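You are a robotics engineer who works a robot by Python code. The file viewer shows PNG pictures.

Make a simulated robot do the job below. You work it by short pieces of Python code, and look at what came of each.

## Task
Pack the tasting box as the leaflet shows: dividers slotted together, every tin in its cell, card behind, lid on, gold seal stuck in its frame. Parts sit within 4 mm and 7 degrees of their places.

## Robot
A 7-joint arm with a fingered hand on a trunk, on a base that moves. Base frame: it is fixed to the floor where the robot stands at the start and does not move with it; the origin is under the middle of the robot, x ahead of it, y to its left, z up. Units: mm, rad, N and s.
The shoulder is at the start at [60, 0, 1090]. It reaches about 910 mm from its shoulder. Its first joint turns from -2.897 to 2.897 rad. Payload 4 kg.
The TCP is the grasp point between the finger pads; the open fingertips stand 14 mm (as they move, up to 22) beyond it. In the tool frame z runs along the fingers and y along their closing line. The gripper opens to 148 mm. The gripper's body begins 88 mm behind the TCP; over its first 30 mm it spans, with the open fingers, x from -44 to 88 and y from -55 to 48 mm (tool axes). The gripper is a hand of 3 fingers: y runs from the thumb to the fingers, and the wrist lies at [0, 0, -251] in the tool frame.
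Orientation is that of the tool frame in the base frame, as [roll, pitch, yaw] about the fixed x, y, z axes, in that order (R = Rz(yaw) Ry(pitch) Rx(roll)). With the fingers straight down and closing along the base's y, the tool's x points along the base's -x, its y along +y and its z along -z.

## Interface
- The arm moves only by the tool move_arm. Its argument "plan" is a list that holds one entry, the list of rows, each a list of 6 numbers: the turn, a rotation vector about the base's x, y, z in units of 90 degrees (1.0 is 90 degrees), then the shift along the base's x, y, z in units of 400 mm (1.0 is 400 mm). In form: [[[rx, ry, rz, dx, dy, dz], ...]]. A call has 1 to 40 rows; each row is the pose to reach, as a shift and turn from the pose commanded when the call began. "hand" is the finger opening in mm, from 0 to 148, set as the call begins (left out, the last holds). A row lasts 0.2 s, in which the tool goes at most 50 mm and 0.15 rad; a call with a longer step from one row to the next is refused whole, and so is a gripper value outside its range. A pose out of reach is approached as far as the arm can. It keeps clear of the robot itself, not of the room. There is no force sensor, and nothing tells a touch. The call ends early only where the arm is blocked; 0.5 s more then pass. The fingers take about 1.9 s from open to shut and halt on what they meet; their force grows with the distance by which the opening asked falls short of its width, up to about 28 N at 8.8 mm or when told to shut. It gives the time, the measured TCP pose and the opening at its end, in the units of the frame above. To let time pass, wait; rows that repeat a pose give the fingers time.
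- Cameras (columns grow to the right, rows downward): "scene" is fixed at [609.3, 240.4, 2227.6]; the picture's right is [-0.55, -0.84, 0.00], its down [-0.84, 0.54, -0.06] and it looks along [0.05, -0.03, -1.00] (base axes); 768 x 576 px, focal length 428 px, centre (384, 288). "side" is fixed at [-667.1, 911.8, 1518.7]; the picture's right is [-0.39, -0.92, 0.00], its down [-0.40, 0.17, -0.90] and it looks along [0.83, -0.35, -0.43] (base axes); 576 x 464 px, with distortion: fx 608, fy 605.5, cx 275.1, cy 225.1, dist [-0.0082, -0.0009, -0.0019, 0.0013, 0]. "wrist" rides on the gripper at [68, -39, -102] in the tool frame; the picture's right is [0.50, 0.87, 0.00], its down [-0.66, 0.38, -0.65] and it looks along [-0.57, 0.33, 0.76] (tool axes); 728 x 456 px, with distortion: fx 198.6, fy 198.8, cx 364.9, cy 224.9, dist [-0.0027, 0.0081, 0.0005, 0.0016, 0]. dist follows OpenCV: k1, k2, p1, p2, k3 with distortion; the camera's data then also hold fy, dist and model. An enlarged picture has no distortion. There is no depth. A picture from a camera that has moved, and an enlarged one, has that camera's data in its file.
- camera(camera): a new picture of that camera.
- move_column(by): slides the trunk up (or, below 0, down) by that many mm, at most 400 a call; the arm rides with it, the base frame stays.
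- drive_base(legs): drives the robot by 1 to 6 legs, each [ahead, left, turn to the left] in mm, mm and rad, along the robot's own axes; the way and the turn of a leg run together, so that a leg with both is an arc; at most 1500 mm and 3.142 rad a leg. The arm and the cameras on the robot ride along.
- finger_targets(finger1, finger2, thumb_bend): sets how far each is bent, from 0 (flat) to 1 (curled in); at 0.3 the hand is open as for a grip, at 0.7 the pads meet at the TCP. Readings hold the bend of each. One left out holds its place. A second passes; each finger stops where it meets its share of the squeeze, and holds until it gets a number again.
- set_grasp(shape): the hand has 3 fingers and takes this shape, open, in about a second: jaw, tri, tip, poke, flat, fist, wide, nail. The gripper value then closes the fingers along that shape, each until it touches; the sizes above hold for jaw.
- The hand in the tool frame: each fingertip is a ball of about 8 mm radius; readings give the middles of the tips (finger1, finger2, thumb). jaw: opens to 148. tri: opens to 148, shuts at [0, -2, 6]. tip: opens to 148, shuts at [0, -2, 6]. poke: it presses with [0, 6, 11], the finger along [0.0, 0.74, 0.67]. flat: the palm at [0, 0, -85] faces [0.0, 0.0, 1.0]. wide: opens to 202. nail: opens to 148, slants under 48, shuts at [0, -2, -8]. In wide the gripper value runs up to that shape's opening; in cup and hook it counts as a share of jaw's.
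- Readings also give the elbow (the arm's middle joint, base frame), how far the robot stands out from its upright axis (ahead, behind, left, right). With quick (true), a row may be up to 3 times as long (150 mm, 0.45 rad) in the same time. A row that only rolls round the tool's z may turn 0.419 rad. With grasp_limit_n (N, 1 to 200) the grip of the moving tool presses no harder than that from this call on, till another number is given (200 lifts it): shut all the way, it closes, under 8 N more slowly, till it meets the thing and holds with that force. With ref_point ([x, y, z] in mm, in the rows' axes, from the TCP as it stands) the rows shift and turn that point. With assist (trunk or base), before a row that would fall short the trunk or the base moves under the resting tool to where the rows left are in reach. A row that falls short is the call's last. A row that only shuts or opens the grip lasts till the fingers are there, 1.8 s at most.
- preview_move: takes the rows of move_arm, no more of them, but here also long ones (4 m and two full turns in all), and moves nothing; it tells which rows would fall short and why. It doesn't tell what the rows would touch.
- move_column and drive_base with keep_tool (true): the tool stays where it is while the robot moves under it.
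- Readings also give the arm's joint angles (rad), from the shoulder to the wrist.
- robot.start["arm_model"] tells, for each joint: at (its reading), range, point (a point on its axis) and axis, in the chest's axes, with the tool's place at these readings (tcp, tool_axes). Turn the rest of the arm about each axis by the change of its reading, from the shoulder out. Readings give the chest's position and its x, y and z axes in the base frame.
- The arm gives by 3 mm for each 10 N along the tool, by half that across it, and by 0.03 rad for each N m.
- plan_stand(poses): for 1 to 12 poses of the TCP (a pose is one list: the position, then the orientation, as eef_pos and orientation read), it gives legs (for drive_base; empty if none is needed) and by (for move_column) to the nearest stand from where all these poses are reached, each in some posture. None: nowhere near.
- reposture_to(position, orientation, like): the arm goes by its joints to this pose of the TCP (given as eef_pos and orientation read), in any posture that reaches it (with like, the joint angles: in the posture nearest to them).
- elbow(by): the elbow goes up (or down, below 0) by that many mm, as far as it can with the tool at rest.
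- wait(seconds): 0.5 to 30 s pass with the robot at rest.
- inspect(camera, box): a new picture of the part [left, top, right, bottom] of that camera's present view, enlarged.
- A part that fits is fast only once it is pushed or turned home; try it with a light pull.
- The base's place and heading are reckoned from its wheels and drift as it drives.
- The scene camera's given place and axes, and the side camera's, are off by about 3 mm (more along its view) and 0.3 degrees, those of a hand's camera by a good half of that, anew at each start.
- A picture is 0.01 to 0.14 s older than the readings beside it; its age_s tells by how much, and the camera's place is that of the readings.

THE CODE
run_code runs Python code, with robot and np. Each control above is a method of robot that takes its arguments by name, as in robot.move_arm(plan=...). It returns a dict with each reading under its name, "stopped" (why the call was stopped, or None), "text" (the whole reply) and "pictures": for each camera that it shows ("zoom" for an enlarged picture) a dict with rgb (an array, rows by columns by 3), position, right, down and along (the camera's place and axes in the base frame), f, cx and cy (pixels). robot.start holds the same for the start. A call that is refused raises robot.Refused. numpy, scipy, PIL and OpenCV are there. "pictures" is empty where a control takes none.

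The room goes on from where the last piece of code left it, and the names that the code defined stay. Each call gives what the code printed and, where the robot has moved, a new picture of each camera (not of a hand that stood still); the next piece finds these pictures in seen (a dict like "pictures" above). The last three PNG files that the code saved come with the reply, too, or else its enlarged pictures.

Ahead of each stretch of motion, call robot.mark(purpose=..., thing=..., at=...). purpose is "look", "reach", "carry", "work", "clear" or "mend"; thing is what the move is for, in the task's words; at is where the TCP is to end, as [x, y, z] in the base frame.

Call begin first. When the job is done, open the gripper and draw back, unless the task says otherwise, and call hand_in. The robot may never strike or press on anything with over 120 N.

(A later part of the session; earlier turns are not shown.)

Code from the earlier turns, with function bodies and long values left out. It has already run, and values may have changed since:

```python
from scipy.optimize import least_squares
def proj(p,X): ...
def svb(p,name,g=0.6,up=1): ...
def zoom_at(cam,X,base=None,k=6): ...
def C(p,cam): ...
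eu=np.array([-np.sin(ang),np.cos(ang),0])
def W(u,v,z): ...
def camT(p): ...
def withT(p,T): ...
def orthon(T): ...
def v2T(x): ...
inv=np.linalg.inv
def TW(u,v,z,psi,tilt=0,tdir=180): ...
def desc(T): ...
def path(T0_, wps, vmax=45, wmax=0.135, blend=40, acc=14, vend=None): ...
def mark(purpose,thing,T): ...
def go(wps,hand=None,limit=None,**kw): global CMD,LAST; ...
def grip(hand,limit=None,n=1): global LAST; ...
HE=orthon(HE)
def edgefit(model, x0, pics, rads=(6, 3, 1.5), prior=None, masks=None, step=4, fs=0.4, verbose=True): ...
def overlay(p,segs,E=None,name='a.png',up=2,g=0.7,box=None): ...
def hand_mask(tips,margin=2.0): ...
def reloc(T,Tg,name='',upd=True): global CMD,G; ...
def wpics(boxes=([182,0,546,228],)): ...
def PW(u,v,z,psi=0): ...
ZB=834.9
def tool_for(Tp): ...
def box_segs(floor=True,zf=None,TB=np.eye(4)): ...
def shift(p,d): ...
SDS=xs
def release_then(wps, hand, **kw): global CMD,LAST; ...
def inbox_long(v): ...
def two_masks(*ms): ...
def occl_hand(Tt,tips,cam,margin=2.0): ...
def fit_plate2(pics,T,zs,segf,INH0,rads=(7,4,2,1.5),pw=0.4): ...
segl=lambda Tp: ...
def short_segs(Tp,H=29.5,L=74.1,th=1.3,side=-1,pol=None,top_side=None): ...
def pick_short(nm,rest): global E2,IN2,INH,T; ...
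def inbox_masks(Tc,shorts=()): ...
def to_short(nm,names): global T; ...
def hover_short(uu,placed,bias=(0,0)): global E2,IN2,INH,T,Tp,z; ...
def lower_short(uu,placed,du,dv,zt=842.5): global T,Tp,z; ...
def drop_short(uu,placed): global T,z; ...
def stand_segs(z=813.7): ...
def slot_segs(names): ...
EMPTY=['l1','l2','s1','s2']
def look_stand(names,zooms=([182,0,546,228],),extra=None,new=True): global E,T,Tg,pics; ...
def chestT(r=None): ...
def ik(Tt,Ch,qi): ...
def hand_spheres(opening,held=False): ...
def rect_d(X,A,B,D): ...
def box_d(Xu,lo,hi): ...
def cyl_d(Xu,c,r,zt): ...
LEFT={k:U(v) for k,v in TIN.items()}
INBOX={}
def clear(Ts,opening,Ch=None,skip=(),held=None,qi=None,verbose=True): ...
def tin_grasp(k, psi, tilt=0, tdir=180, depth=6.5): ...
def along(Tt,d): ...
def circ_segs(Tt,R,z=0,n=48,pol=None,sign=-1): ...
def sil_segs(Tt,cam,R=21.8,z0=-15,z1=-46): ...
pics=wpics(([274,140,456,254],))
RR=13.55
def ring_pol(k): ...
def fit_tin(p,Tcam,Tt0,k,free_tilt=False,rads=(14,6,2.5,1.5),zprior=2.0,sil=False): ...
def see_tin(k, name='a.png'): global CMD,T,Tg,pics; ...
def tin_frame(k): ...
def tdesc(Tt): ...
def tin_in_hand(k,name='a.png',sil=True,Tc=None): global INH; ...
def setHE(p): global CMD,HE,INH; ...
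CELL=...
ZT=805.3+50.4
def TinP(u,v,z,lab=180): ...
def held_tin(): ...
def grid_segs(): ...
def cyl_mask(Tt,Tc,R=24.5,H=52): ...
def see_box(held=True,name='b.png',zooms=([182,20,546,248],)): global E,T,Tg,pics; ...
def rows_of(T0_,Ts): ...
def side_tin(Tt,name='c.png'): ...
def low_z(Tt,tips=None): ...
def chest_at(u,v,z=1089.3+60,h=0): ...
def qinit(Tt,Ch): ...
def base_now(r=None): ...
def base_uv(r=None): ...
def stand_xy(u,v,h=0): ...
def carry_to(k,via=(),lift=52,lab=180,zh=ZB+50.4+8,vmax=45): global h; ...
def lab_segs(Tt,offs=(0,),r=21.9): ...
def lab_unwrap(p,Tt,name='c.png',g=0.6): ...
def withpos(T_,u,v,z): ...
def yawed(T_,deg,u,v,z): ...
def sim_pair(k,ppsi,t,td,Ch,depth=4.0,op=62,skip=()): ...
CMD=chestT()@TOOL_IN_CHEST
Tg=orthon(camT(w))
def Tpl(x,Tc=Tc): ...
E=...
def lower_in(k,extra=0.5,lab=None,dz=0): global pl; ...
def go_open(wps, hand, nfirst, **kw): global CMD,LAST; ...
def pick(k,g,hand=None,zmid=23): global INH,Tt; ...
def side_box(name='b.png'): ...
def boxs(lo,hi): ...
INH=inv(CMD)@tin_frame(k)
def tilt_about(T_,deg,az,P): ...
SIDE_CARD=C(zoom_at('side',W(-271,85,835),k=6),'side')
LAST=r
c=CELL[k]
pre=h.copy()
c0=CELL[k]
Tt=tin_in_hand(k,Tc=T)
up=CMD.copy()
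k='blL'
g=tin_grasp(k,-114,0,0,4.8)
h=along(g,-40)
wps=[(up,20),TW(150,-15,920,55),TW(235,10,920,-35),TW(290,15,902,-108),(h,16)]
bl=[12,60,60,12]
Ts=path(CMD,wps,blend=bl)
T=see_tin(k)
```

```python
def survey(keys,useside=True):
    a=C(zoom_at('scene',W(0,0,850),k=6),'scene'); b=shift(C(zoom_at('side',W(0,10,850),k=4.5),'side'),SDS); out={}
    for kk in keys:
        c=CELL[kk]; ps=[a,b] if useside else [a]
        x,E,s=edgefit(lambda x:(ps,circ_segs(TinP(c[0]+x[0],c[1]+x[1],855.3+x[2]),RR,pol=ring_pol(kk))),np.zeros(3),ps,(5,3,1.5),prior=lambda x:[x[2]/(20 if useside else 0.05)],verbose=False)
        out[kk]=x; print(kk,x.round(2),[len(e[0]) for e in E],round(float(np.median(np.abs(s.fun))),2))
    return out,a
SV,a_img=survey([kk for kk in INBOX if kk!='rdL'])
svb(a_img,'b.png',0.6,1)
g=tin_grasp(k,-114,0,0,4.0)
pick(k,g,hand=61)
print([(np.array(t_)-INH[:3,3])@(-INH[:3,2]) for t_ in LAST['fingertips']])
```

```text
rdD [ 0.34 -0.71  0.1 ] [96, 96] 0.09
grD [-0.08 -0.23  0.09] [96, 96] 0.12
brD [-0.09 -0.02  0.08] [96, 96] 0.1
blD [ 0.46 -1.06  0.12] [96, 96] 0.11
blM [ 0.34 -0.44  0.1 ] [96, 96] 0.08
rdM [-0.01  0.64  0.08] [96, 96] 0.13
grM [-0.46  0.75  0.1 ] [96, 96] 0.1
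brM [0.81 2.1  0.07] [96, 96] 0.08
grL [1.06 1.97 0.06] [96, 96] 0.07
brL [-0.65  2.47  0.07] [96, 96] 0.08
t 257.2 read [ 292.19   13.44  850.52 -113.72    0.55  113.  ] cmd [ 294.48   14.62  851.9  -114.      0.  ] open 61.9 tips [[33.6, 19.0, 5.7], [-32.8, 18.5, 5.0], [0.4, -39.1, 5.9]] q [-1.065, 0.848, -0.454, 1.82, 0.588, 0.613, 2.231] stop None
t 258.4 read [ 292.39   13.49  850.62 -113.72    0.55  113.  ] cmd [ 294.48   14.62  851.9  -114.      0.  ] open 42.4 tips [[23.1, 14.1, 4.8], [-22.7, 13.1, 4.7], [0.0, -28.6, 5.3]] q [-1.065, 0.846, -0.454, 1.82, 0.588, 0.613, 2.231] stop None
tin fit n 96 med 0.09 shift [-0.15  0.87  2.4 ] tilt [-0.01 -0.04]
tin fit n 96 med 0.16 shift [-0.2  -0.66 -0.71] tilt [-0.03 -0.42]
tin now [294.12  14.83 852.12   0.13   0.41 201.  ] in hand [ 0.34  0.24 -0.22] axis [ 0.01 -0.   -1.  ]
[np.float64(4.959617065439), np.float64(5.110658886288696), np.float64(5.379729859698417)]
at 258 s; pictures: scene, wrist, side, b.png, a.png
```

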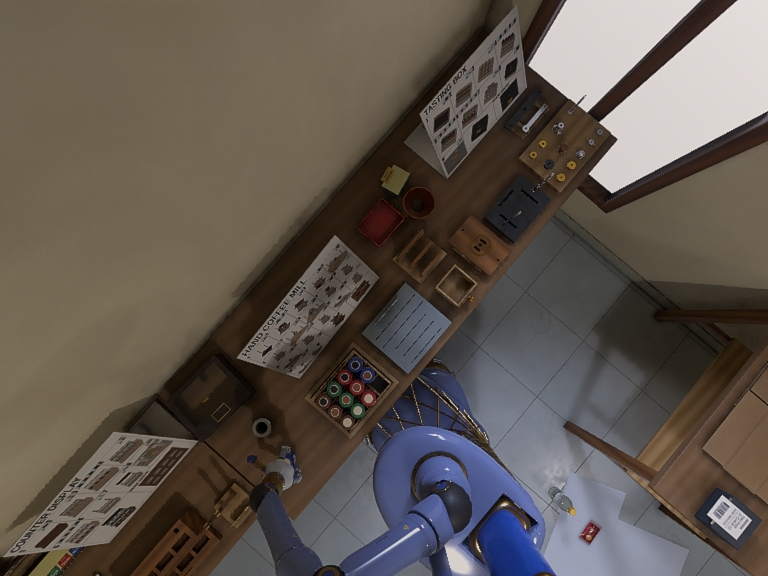

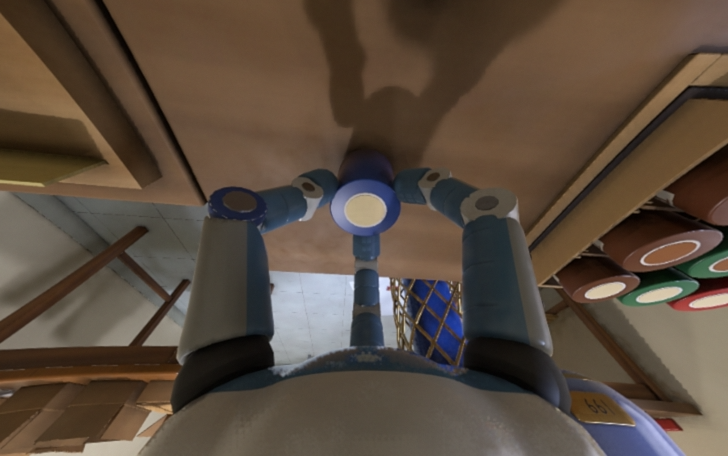

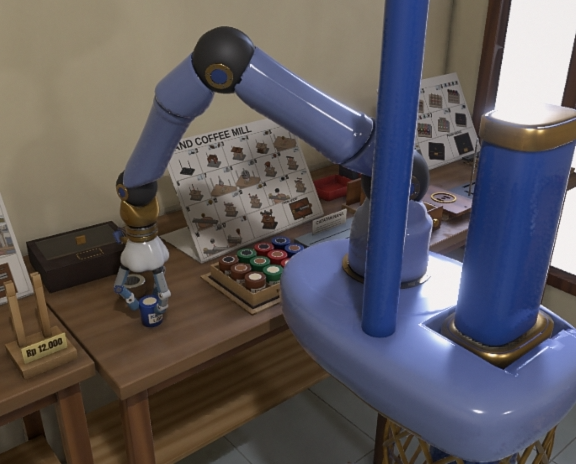

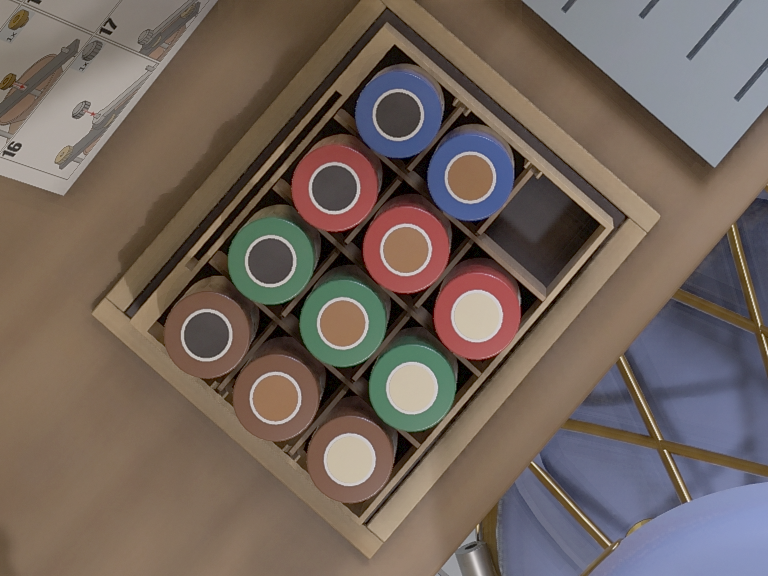

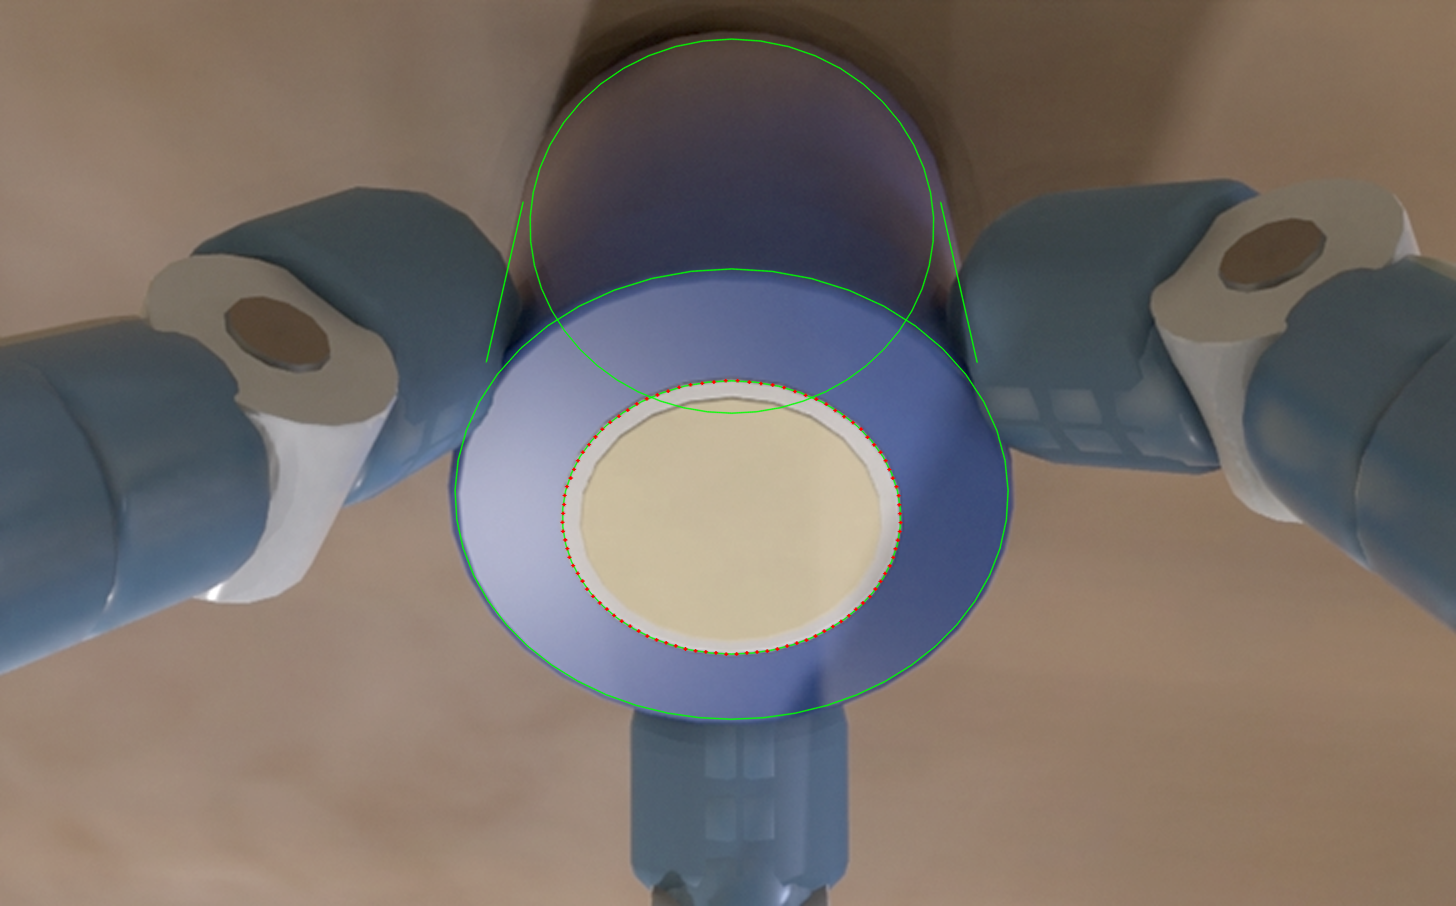

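```python
LEFT.pop(k,None); c=CELL[k]; h=tool_for(TinP(c[0],c[1],ZB+50.4+25,180)); pre=h.copy(); pre[:3,3]+=[0,0,13]+5*eu
wps=[(withpos(CMD,280,12,918),30),yawed(CMD,-12,60,-25,926),pre,(h,14)]
bl=[35,50,10]
Ts=path(CMD,wps,blend=bl); clear(Ts,44,held=held_tin()); print(desc(h),len(Ts))
mark('carry','blue light tin',tool_for(TinP(*CELL[k],ZT)))
go(wps,blend=bl)
T=see_box(); Tt=tin_in_hand(k,Tc=T)
z=C(zoom_at('scene',Tt[:3,3],k=6),'scene'); overlay(z,circ_segs(Tt,RR)+circ_segs(Tt,22.2,-1),None,'c.png',up=2)
```

```text
ik err 0.0 q4 min 1.82 q7 2.11 2.67 [((9.2, 13, 83), 'blM'), ((9.4, 13, 85), 'rdL'), ((10.0, 0, 83), 'table'), ((17.0, 7, 83), 'brM'), ((17.0, 9, 85), 'grL'), ((17.2, 7, 80), 'brL'), ((17.5, 8, 82), 'grM'), ((17.6, 10, 83), 'rdM'), ((23.3, 13, 79), 'box')]
[ -75.59  -50.87  910.08 -135.      0.43  176.21] 14
t 261.6 read [ -77.81  -51.13  910.82 -134.98    0.77  150.47] cmd [ -75.59  -50.87  910.08 -135.      0.43] open 43.4 tips [[23.2, 13.2, 4.7], [-22.7, 13.1, 4.7], [0.0, -28.3, 4.8]] q [-0.323, 0.421, -0.613, 2.447, 0.632, 0.4, 1.51] stop None
edgefit n [140, 116] med 0.218
tool [ -76.51  -51.32  907.43 -134.92    1.6   169.04] minus cmd [-0.92 -0.45 -2.65  0.08]
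tin fit n 96 med 0.05 shift [ 0.18  0.53 -0.11] tilt [ 0.   -1.22]
tin fit n 96 med 0.15 shift [-0.05 -0.36 -0.19] tilt [ 0.21 -0.77]
tin now [-76.79 -51.09 907.35   0.48  -0.38 180.08] in hand [0.36 0.03 0.09] axis [ 0.01 -0.02 -1.  ]
at 262 s; pictures: scene, wrist, side, b.png, a.png, c.png
```

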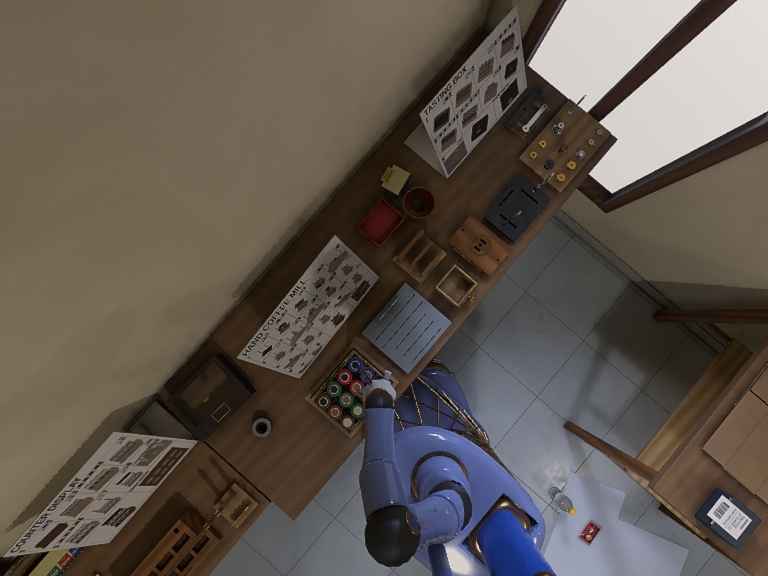

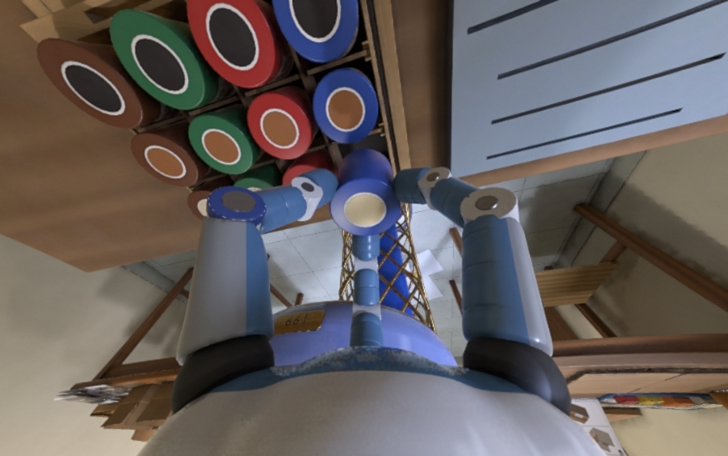

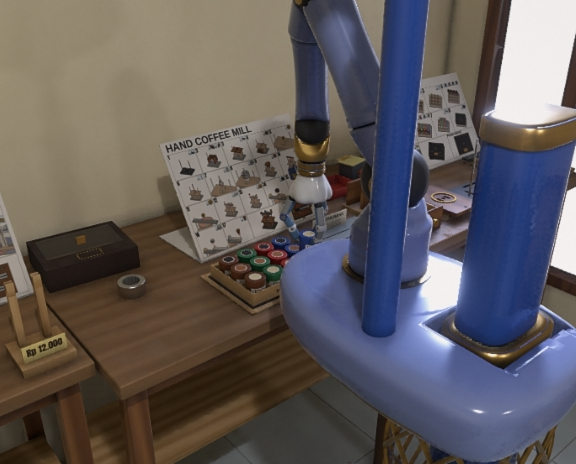

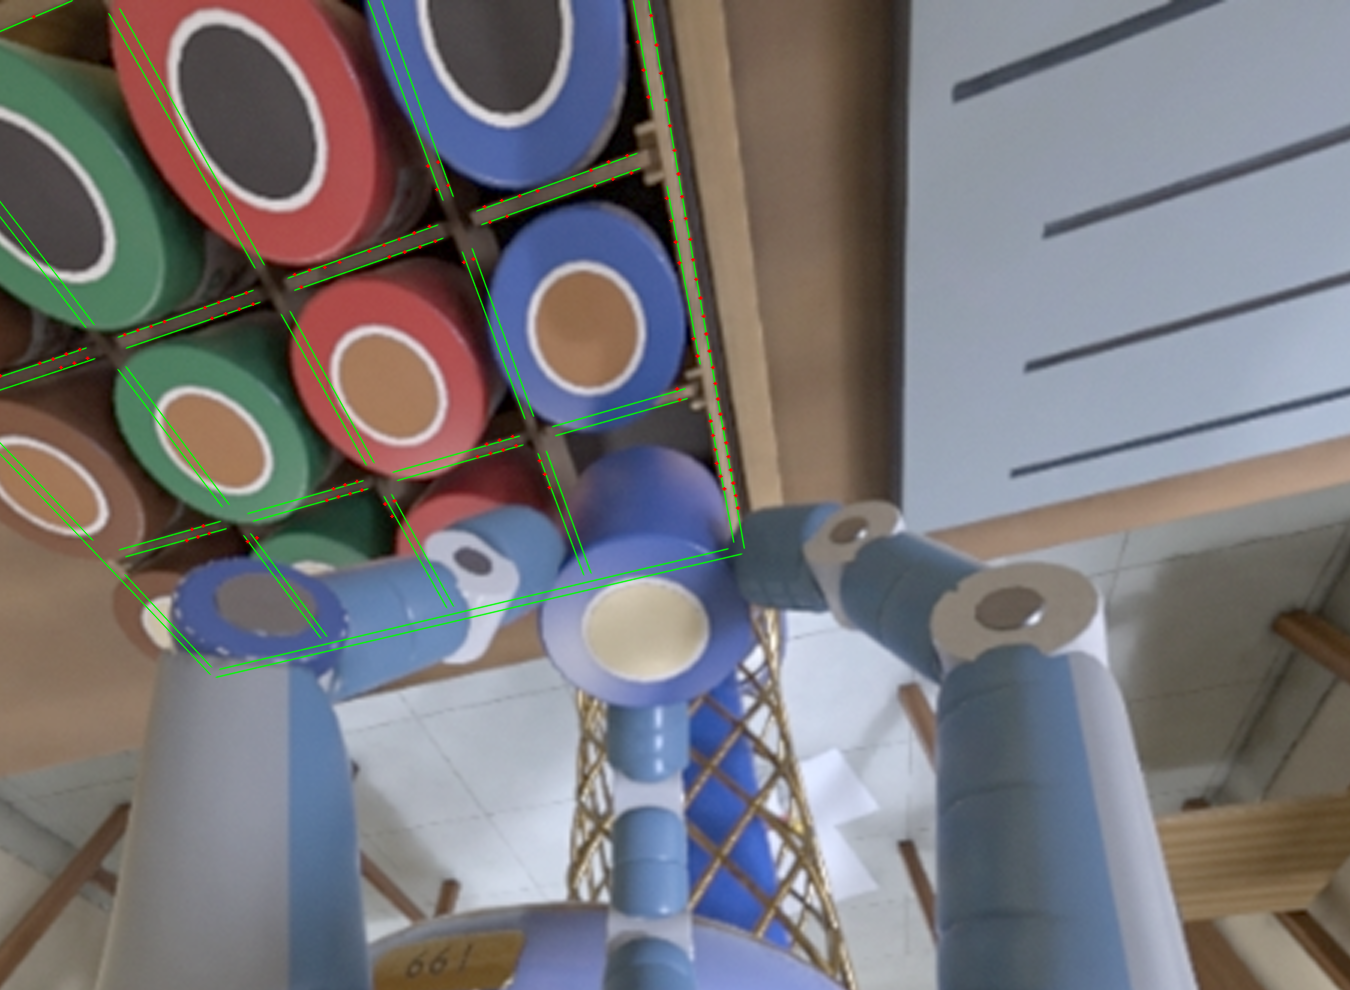

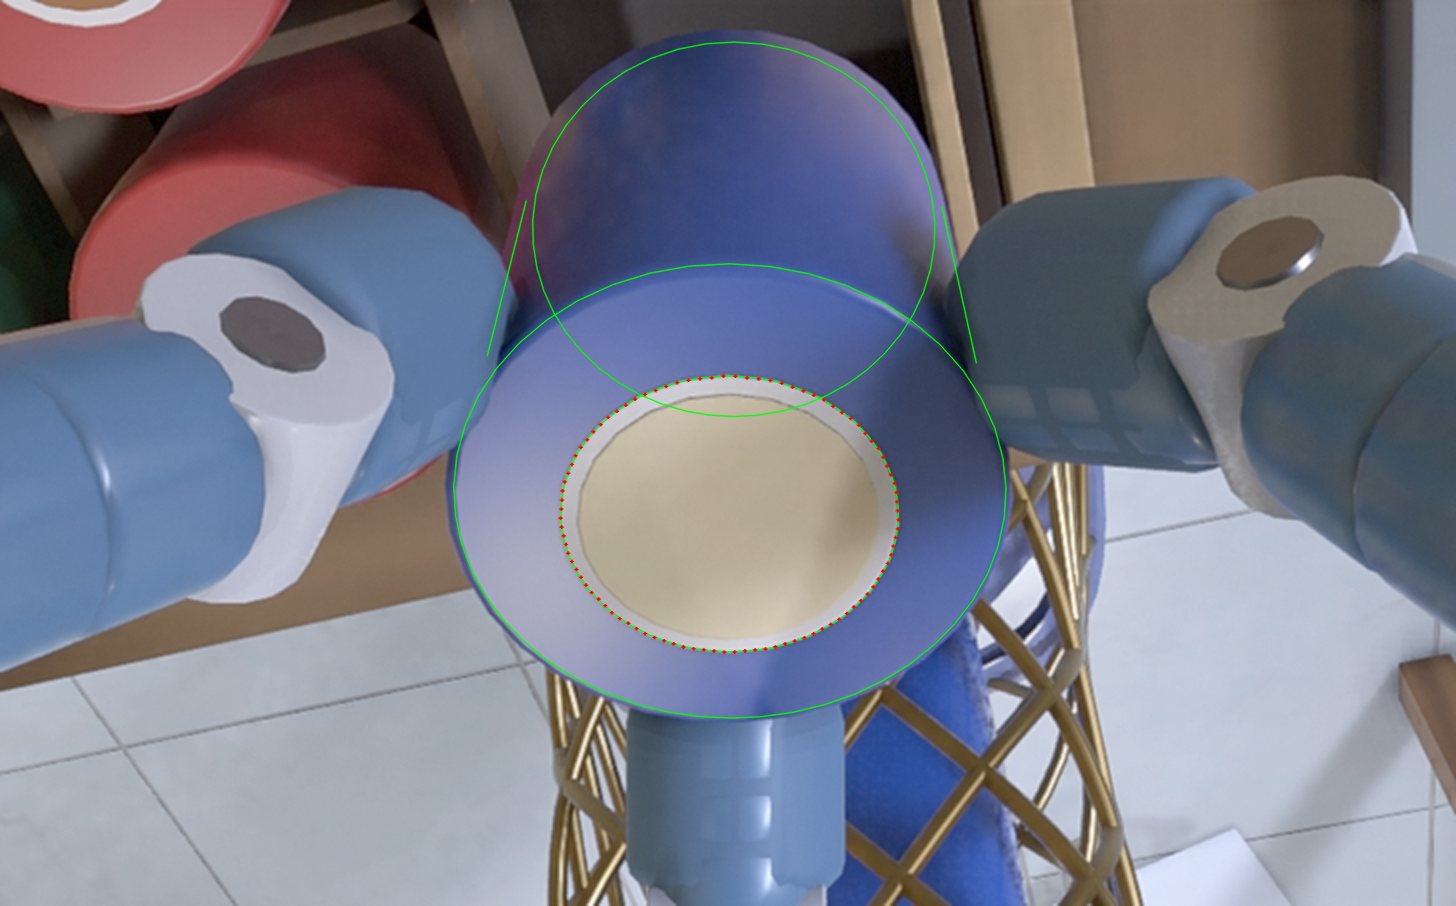

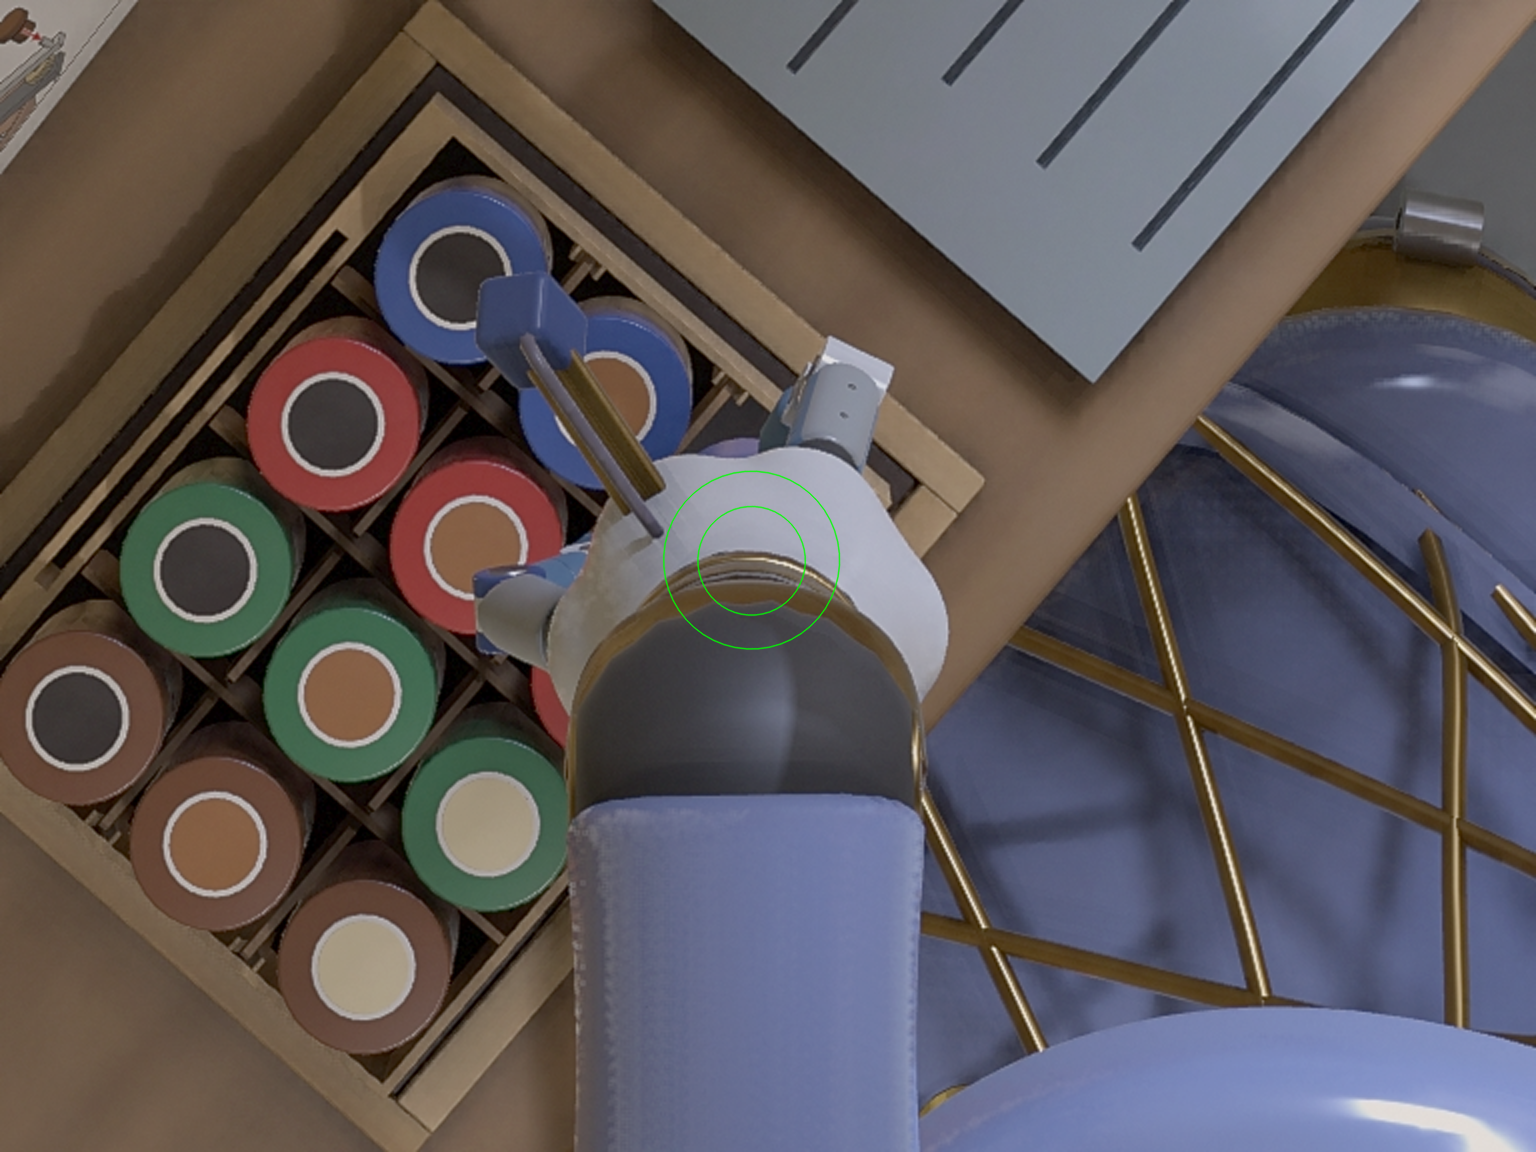

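```python
RING={kk:TinP(CELL[kk][0]+x_[0],CELL[kk][1]+x_[1],855.3+x_[2]) for kk,x_ in SV.items()}
def see_rings(held=None,name='b.png',zooms=([182,20,546,248],),T0=None,extra_masks=(),withbox=False):
    global pics,Tg,T,E
    pics=wpics(zooms); Tg=orthon(camT(pics[0])); Tc=CMD@HE if T0 is None else T0
    ms=[hand_mask(LAST['fingertips'])(Tc)]+list(extra_masks)
    if held=='tin': ms.append(cyl_mask(Tc@inv(HE)@INH,Tc))
    mm=two_masks(*ms); sg=sum([circ_segs(Tr,RR,pol=ring_pol(kk)) for kk,Tr in RING.items()],[])
    pr=lambda x:0.1*np.r_[x[:3]/3,x[3:6]/0.01]
    x,E,s=edgefit(lambda x:([withT(pics[0],Tc@v2T(x))],sg),np.zeros(6),pics[:1],(6,3,1.5),masks=[mm],prior=pr,verbose=False)
    x,E,s=edgefit(lambda x:([withT(p,Tc@v2T(x)) for p in pics],sg),x,pics,(2.0,1.2),masks=[mm]*len(pics),prior=pr)
    T=Tc@v2T(x); print('tool',desc(T@inv(HE)),'minus cmd',desc(T@inv(HE))[:4]-desc(CMD)[:4])
    overlay(withT(pics[0],T),sg+box_segs(False),E[0],name,box=(0,0,728,330),up=2); return T
T_box=T.copy(); T=see_rings('tin',T0=T_box); Tt=tin_in_hand(k,Tc=T); z=side_tin(Tt)
```

```text
edgefit n [751, 454] med 0.151
tool [ -76.16  -49.56  909.34 -135.08    0.82  143.53] minus cmd [-0.57  1.31 -0.74 -0.08]
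tin fit n 96 med 0.08 shift [0.02 0.48 0.36] tilt [-0.01 -0.03]
tin fit n 96 med 0.13 shift [-0.02 -0.49 -0.36] tilt [ 0. -0.]
tin now [-76.44 -49.33 909.25   0.66   0.53 179.92] in hand [0.35 0.04 0.09] axis [ 0.01 -0.02 -1.  ]
at 262 s; pictures: b.png, a.png, c.png
```

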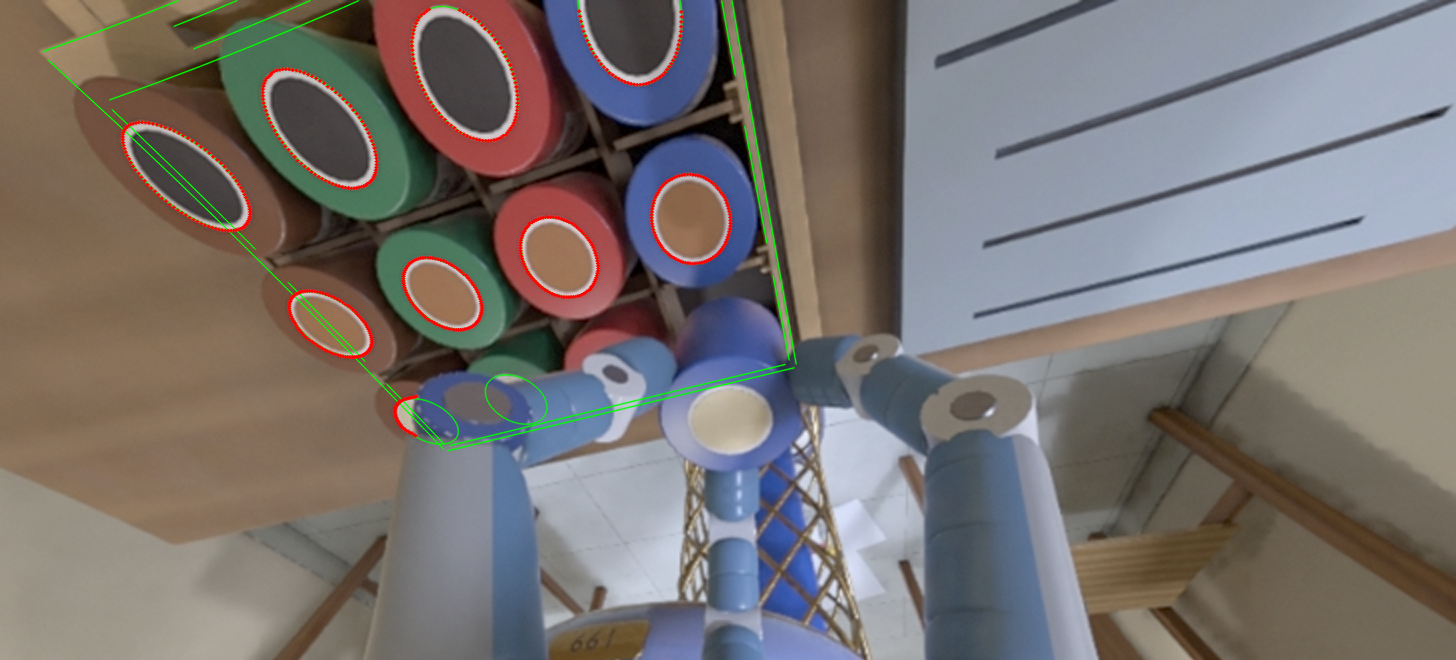

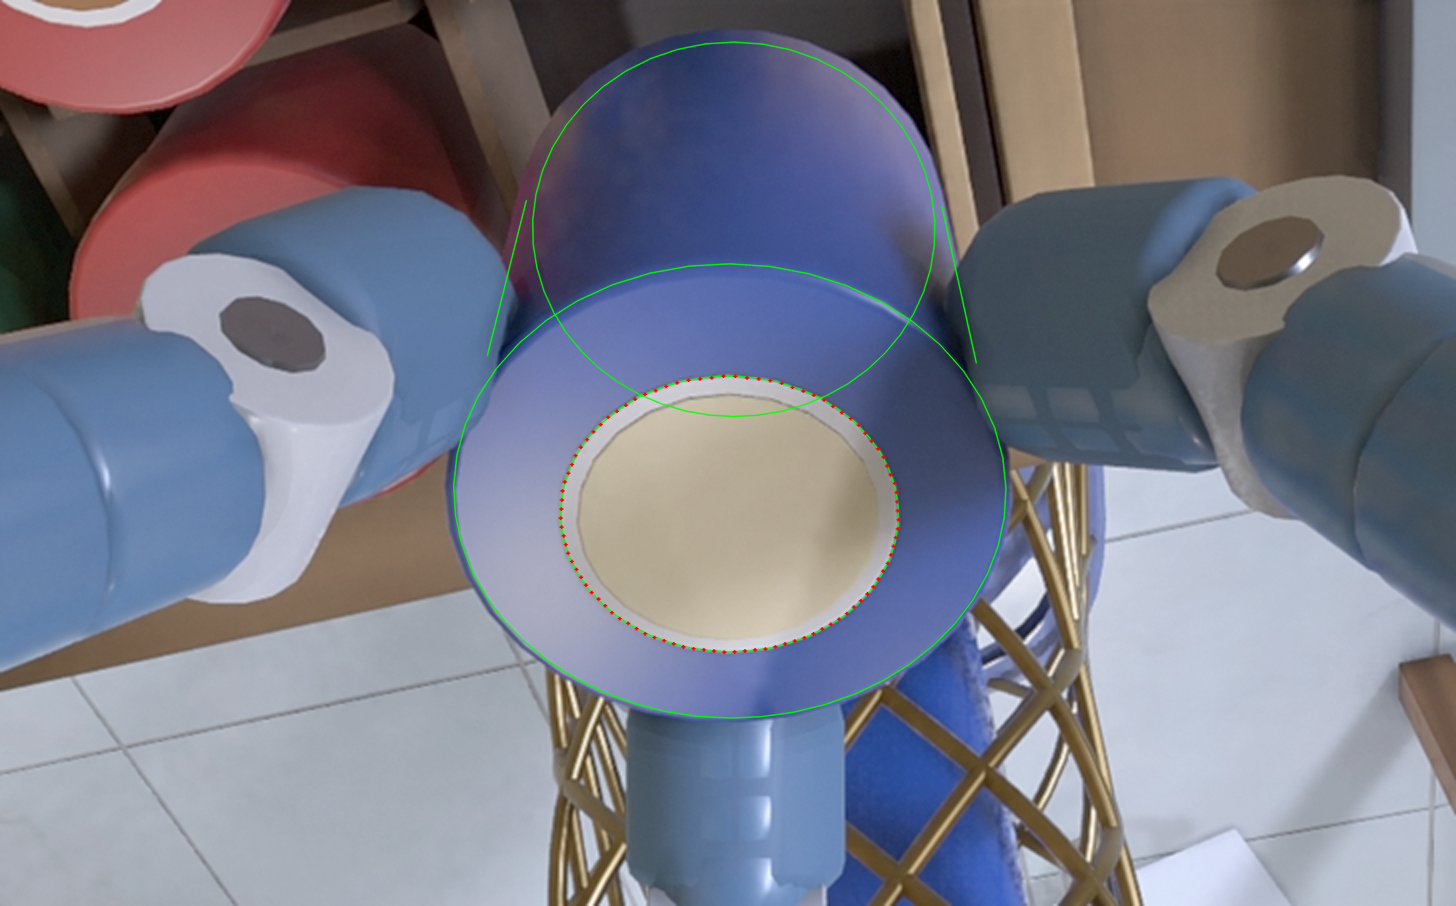

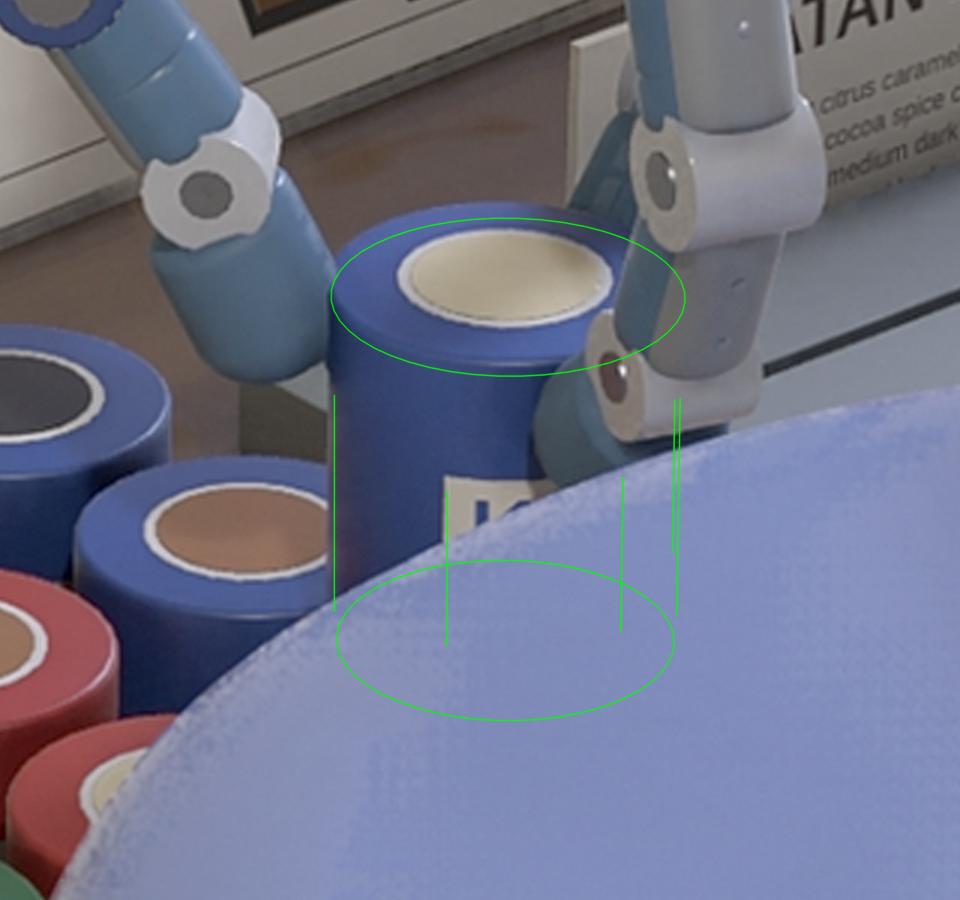

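```python
reloc(T,Tg,'over cell blL')
lower_in(k,extra=0.0)
T=see_rings('tin'); Tt=tin_in_hand(k,Tc=T); print(low_z(T@inv(HE)))
```

```text
vision [ -76.16  -49.56  909.34 -135.08    0.82  143.53] | minus cmd [-0.57  1.31 -0.74 -0.08]
lift 0.0
t 263.0 read [ -75.9   -53.75  854.95 -134.86    1.07  166.08] cmd [ -75.72  -51.03  855.79 -135.09    1.21] open 43.4 tips [[23.2, 13.2, 4.7], [-22.7, 13.1, 4.7], [0.0, -28.3, 4.8]] q [-0.042, 0.56, -0.305, 2.45, 0.881, 0.209, 1.26] stop None
edgefit n [607, 242] med 0.148
tool [ -75.89  -52.31  854.74 -135.05    1.01  165.58] minus cmd [-0.17 -1.28 -1.04  0.03]
tin fit n 96 med 0.09 shift [0.03 0.51 0.35] tilt [-0.01 -0.04]
tin fit n 96 med 0.17 shift [-0.03 -0.45 -0.32] tilt [-0.04 -0.01]
tin now [-76.16 -52.02 854.69   0.39   0.22 179.94] in hand [ 0.4  -0.01  0.06] axis [ 0.01 -0.02 -1.  ]
[850.28 849.58 850.2 ]
at 263 s; pictures: scene, wrist, side, b.png, a.png
```

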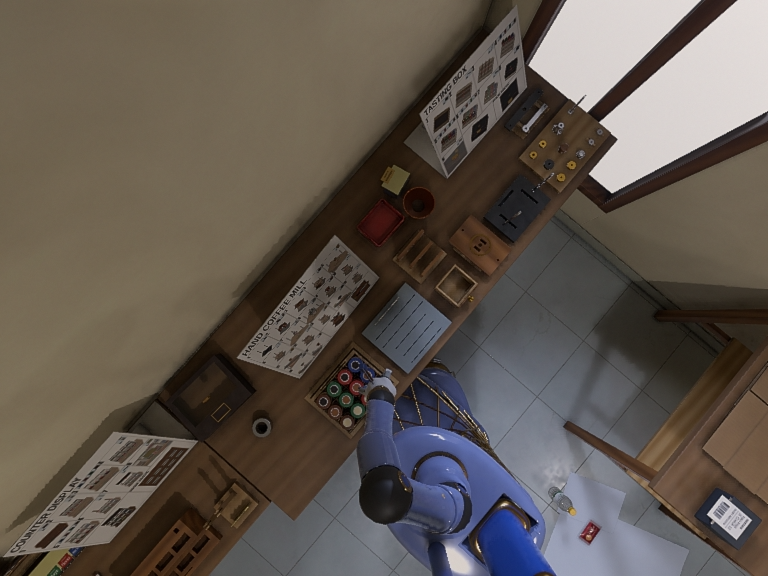

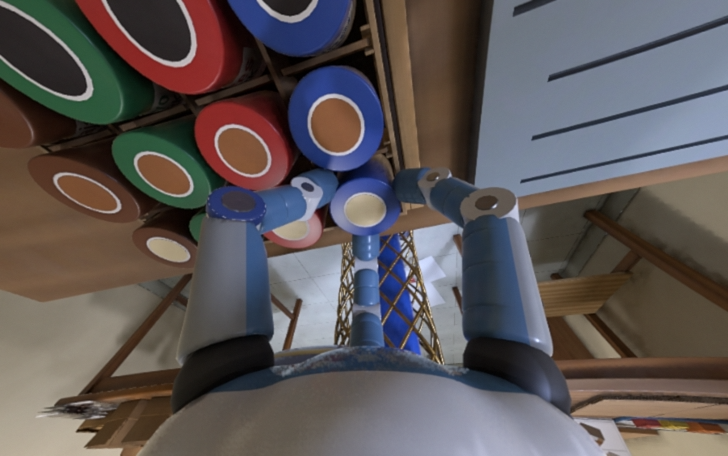

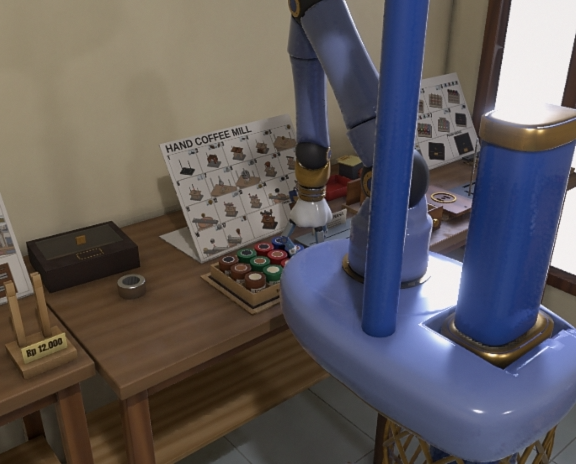

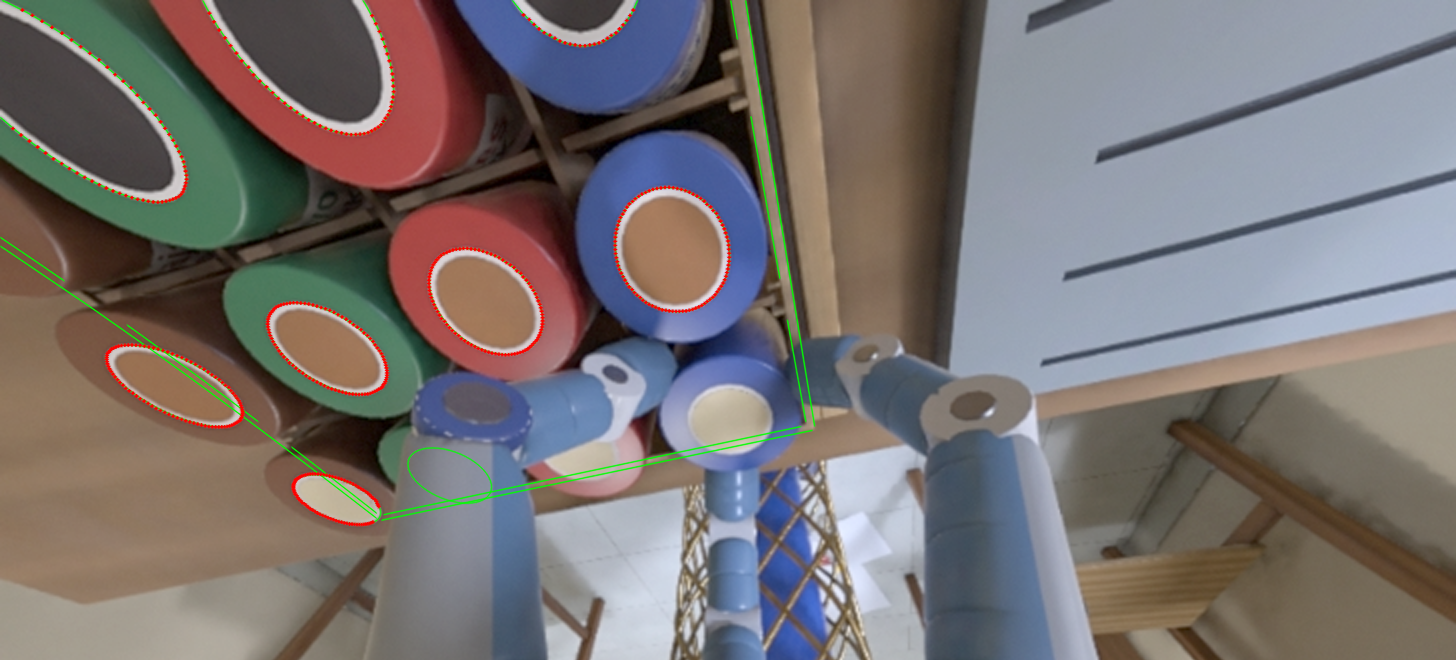

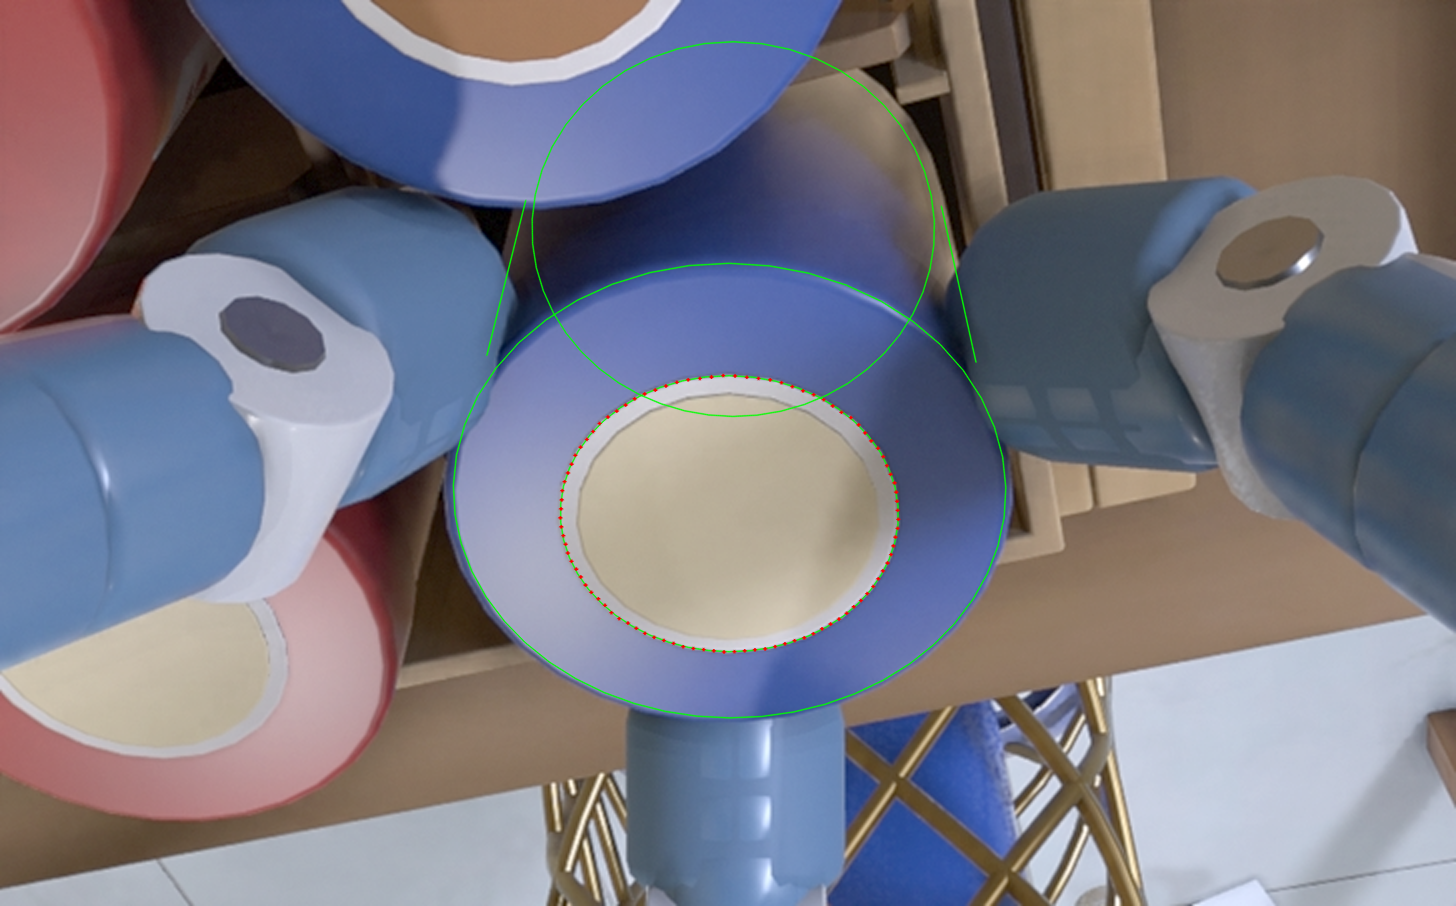

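```python
INBOX[k]=CELL[k]; reloc(T,Tg,'placed blL')
print(EMPTY)
```

```text
vision [ -75.89  -52.31  854.74 -135.05    1.01  165.58] | minus cmd [-0.17 -1.28 -1.04  0.03]
['l1', 'l2', 's1', 's2']
at 263 s; pictures: none, as the robot has not moved
```

```python
if 's3' not in EMPTY: EMPTY.append('s3')
sc=C(zoom_at('scene',W(-271,85,840),k=6),'scene'); sd=shift(SIDE_CARD,SDS)
def card_pose(x): return PW(x[0],x[1],x[2])@v2T(np.r_[0,0,0,x[3],x[4],x[5]])
# hand-picked corners in the side close-up (2x picture): top front left, top back left, top front right, stand level front left, stand level front right
pxs=np.array([(396,441),(389,437),(796,298),(392,612),(789,462)])/2-0.25
def cpts(x,L,th):
    Tp=card_pose(x); f=lambda a,b,c:(Tp@[a,b,c,1])[:3]
    return Tp,f
def f_(x):
    Tp,f=cpts(x,x[6],1.15); L=x[6]; sx=np.sign(Tp[:3,0]@eu); h_=x[2]-813.7
    P=np.array([f(sx*L,-1.15,0),f(sx*L,1.15,0),f(-sx*L,-1.15,0),f(sx*L,-1.15,-h_),f(-sx*L,-1.15,-h_)])
    return np.r_[(proj(sd,P)-pxs).ravel(),(x[1]-85.2)/0.5,(x[0]+271)/1,x[5]/0.002]
s=least_squares(f_,[-271,85.2,856,0,0,0,60]); print(s.x,s.fun.round(1))
def card_wire(Tp,L=60,th=1.15,H=42):
    f=lambda a,b,c:(Tp@[a,b,c,1])[:3]
    return [(f(-L,y,0),f(L,y,0)) for y in (-th,th)]+[(f(a,-th,0),f(a,th,0)) for a in (-L,L)]+[(f(a,y,0),f(a,y,-H)) for a in (-L,L) for y in (-th,th)]
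Tp=card_pose(s.x); overlay(sd,card_wire(Tp,s.x[6]),None,'a.png',up=3,box=(160,120,430,330)); overlay(sc,card_wire(Tp,s.x[6]),None,'b.png',up=4,box=(260,160,510,420))
```

```text
[-270.84   85.08  854.37   -0.01    0.      0.     60.45] [-0.1 -0.1 -0.2  0.2  0.1 -0.2  0.3 -0.5 -0.1  0.1 -0.2  0.2  0. ]
at 263 s; pictures: a.png, b.png
```

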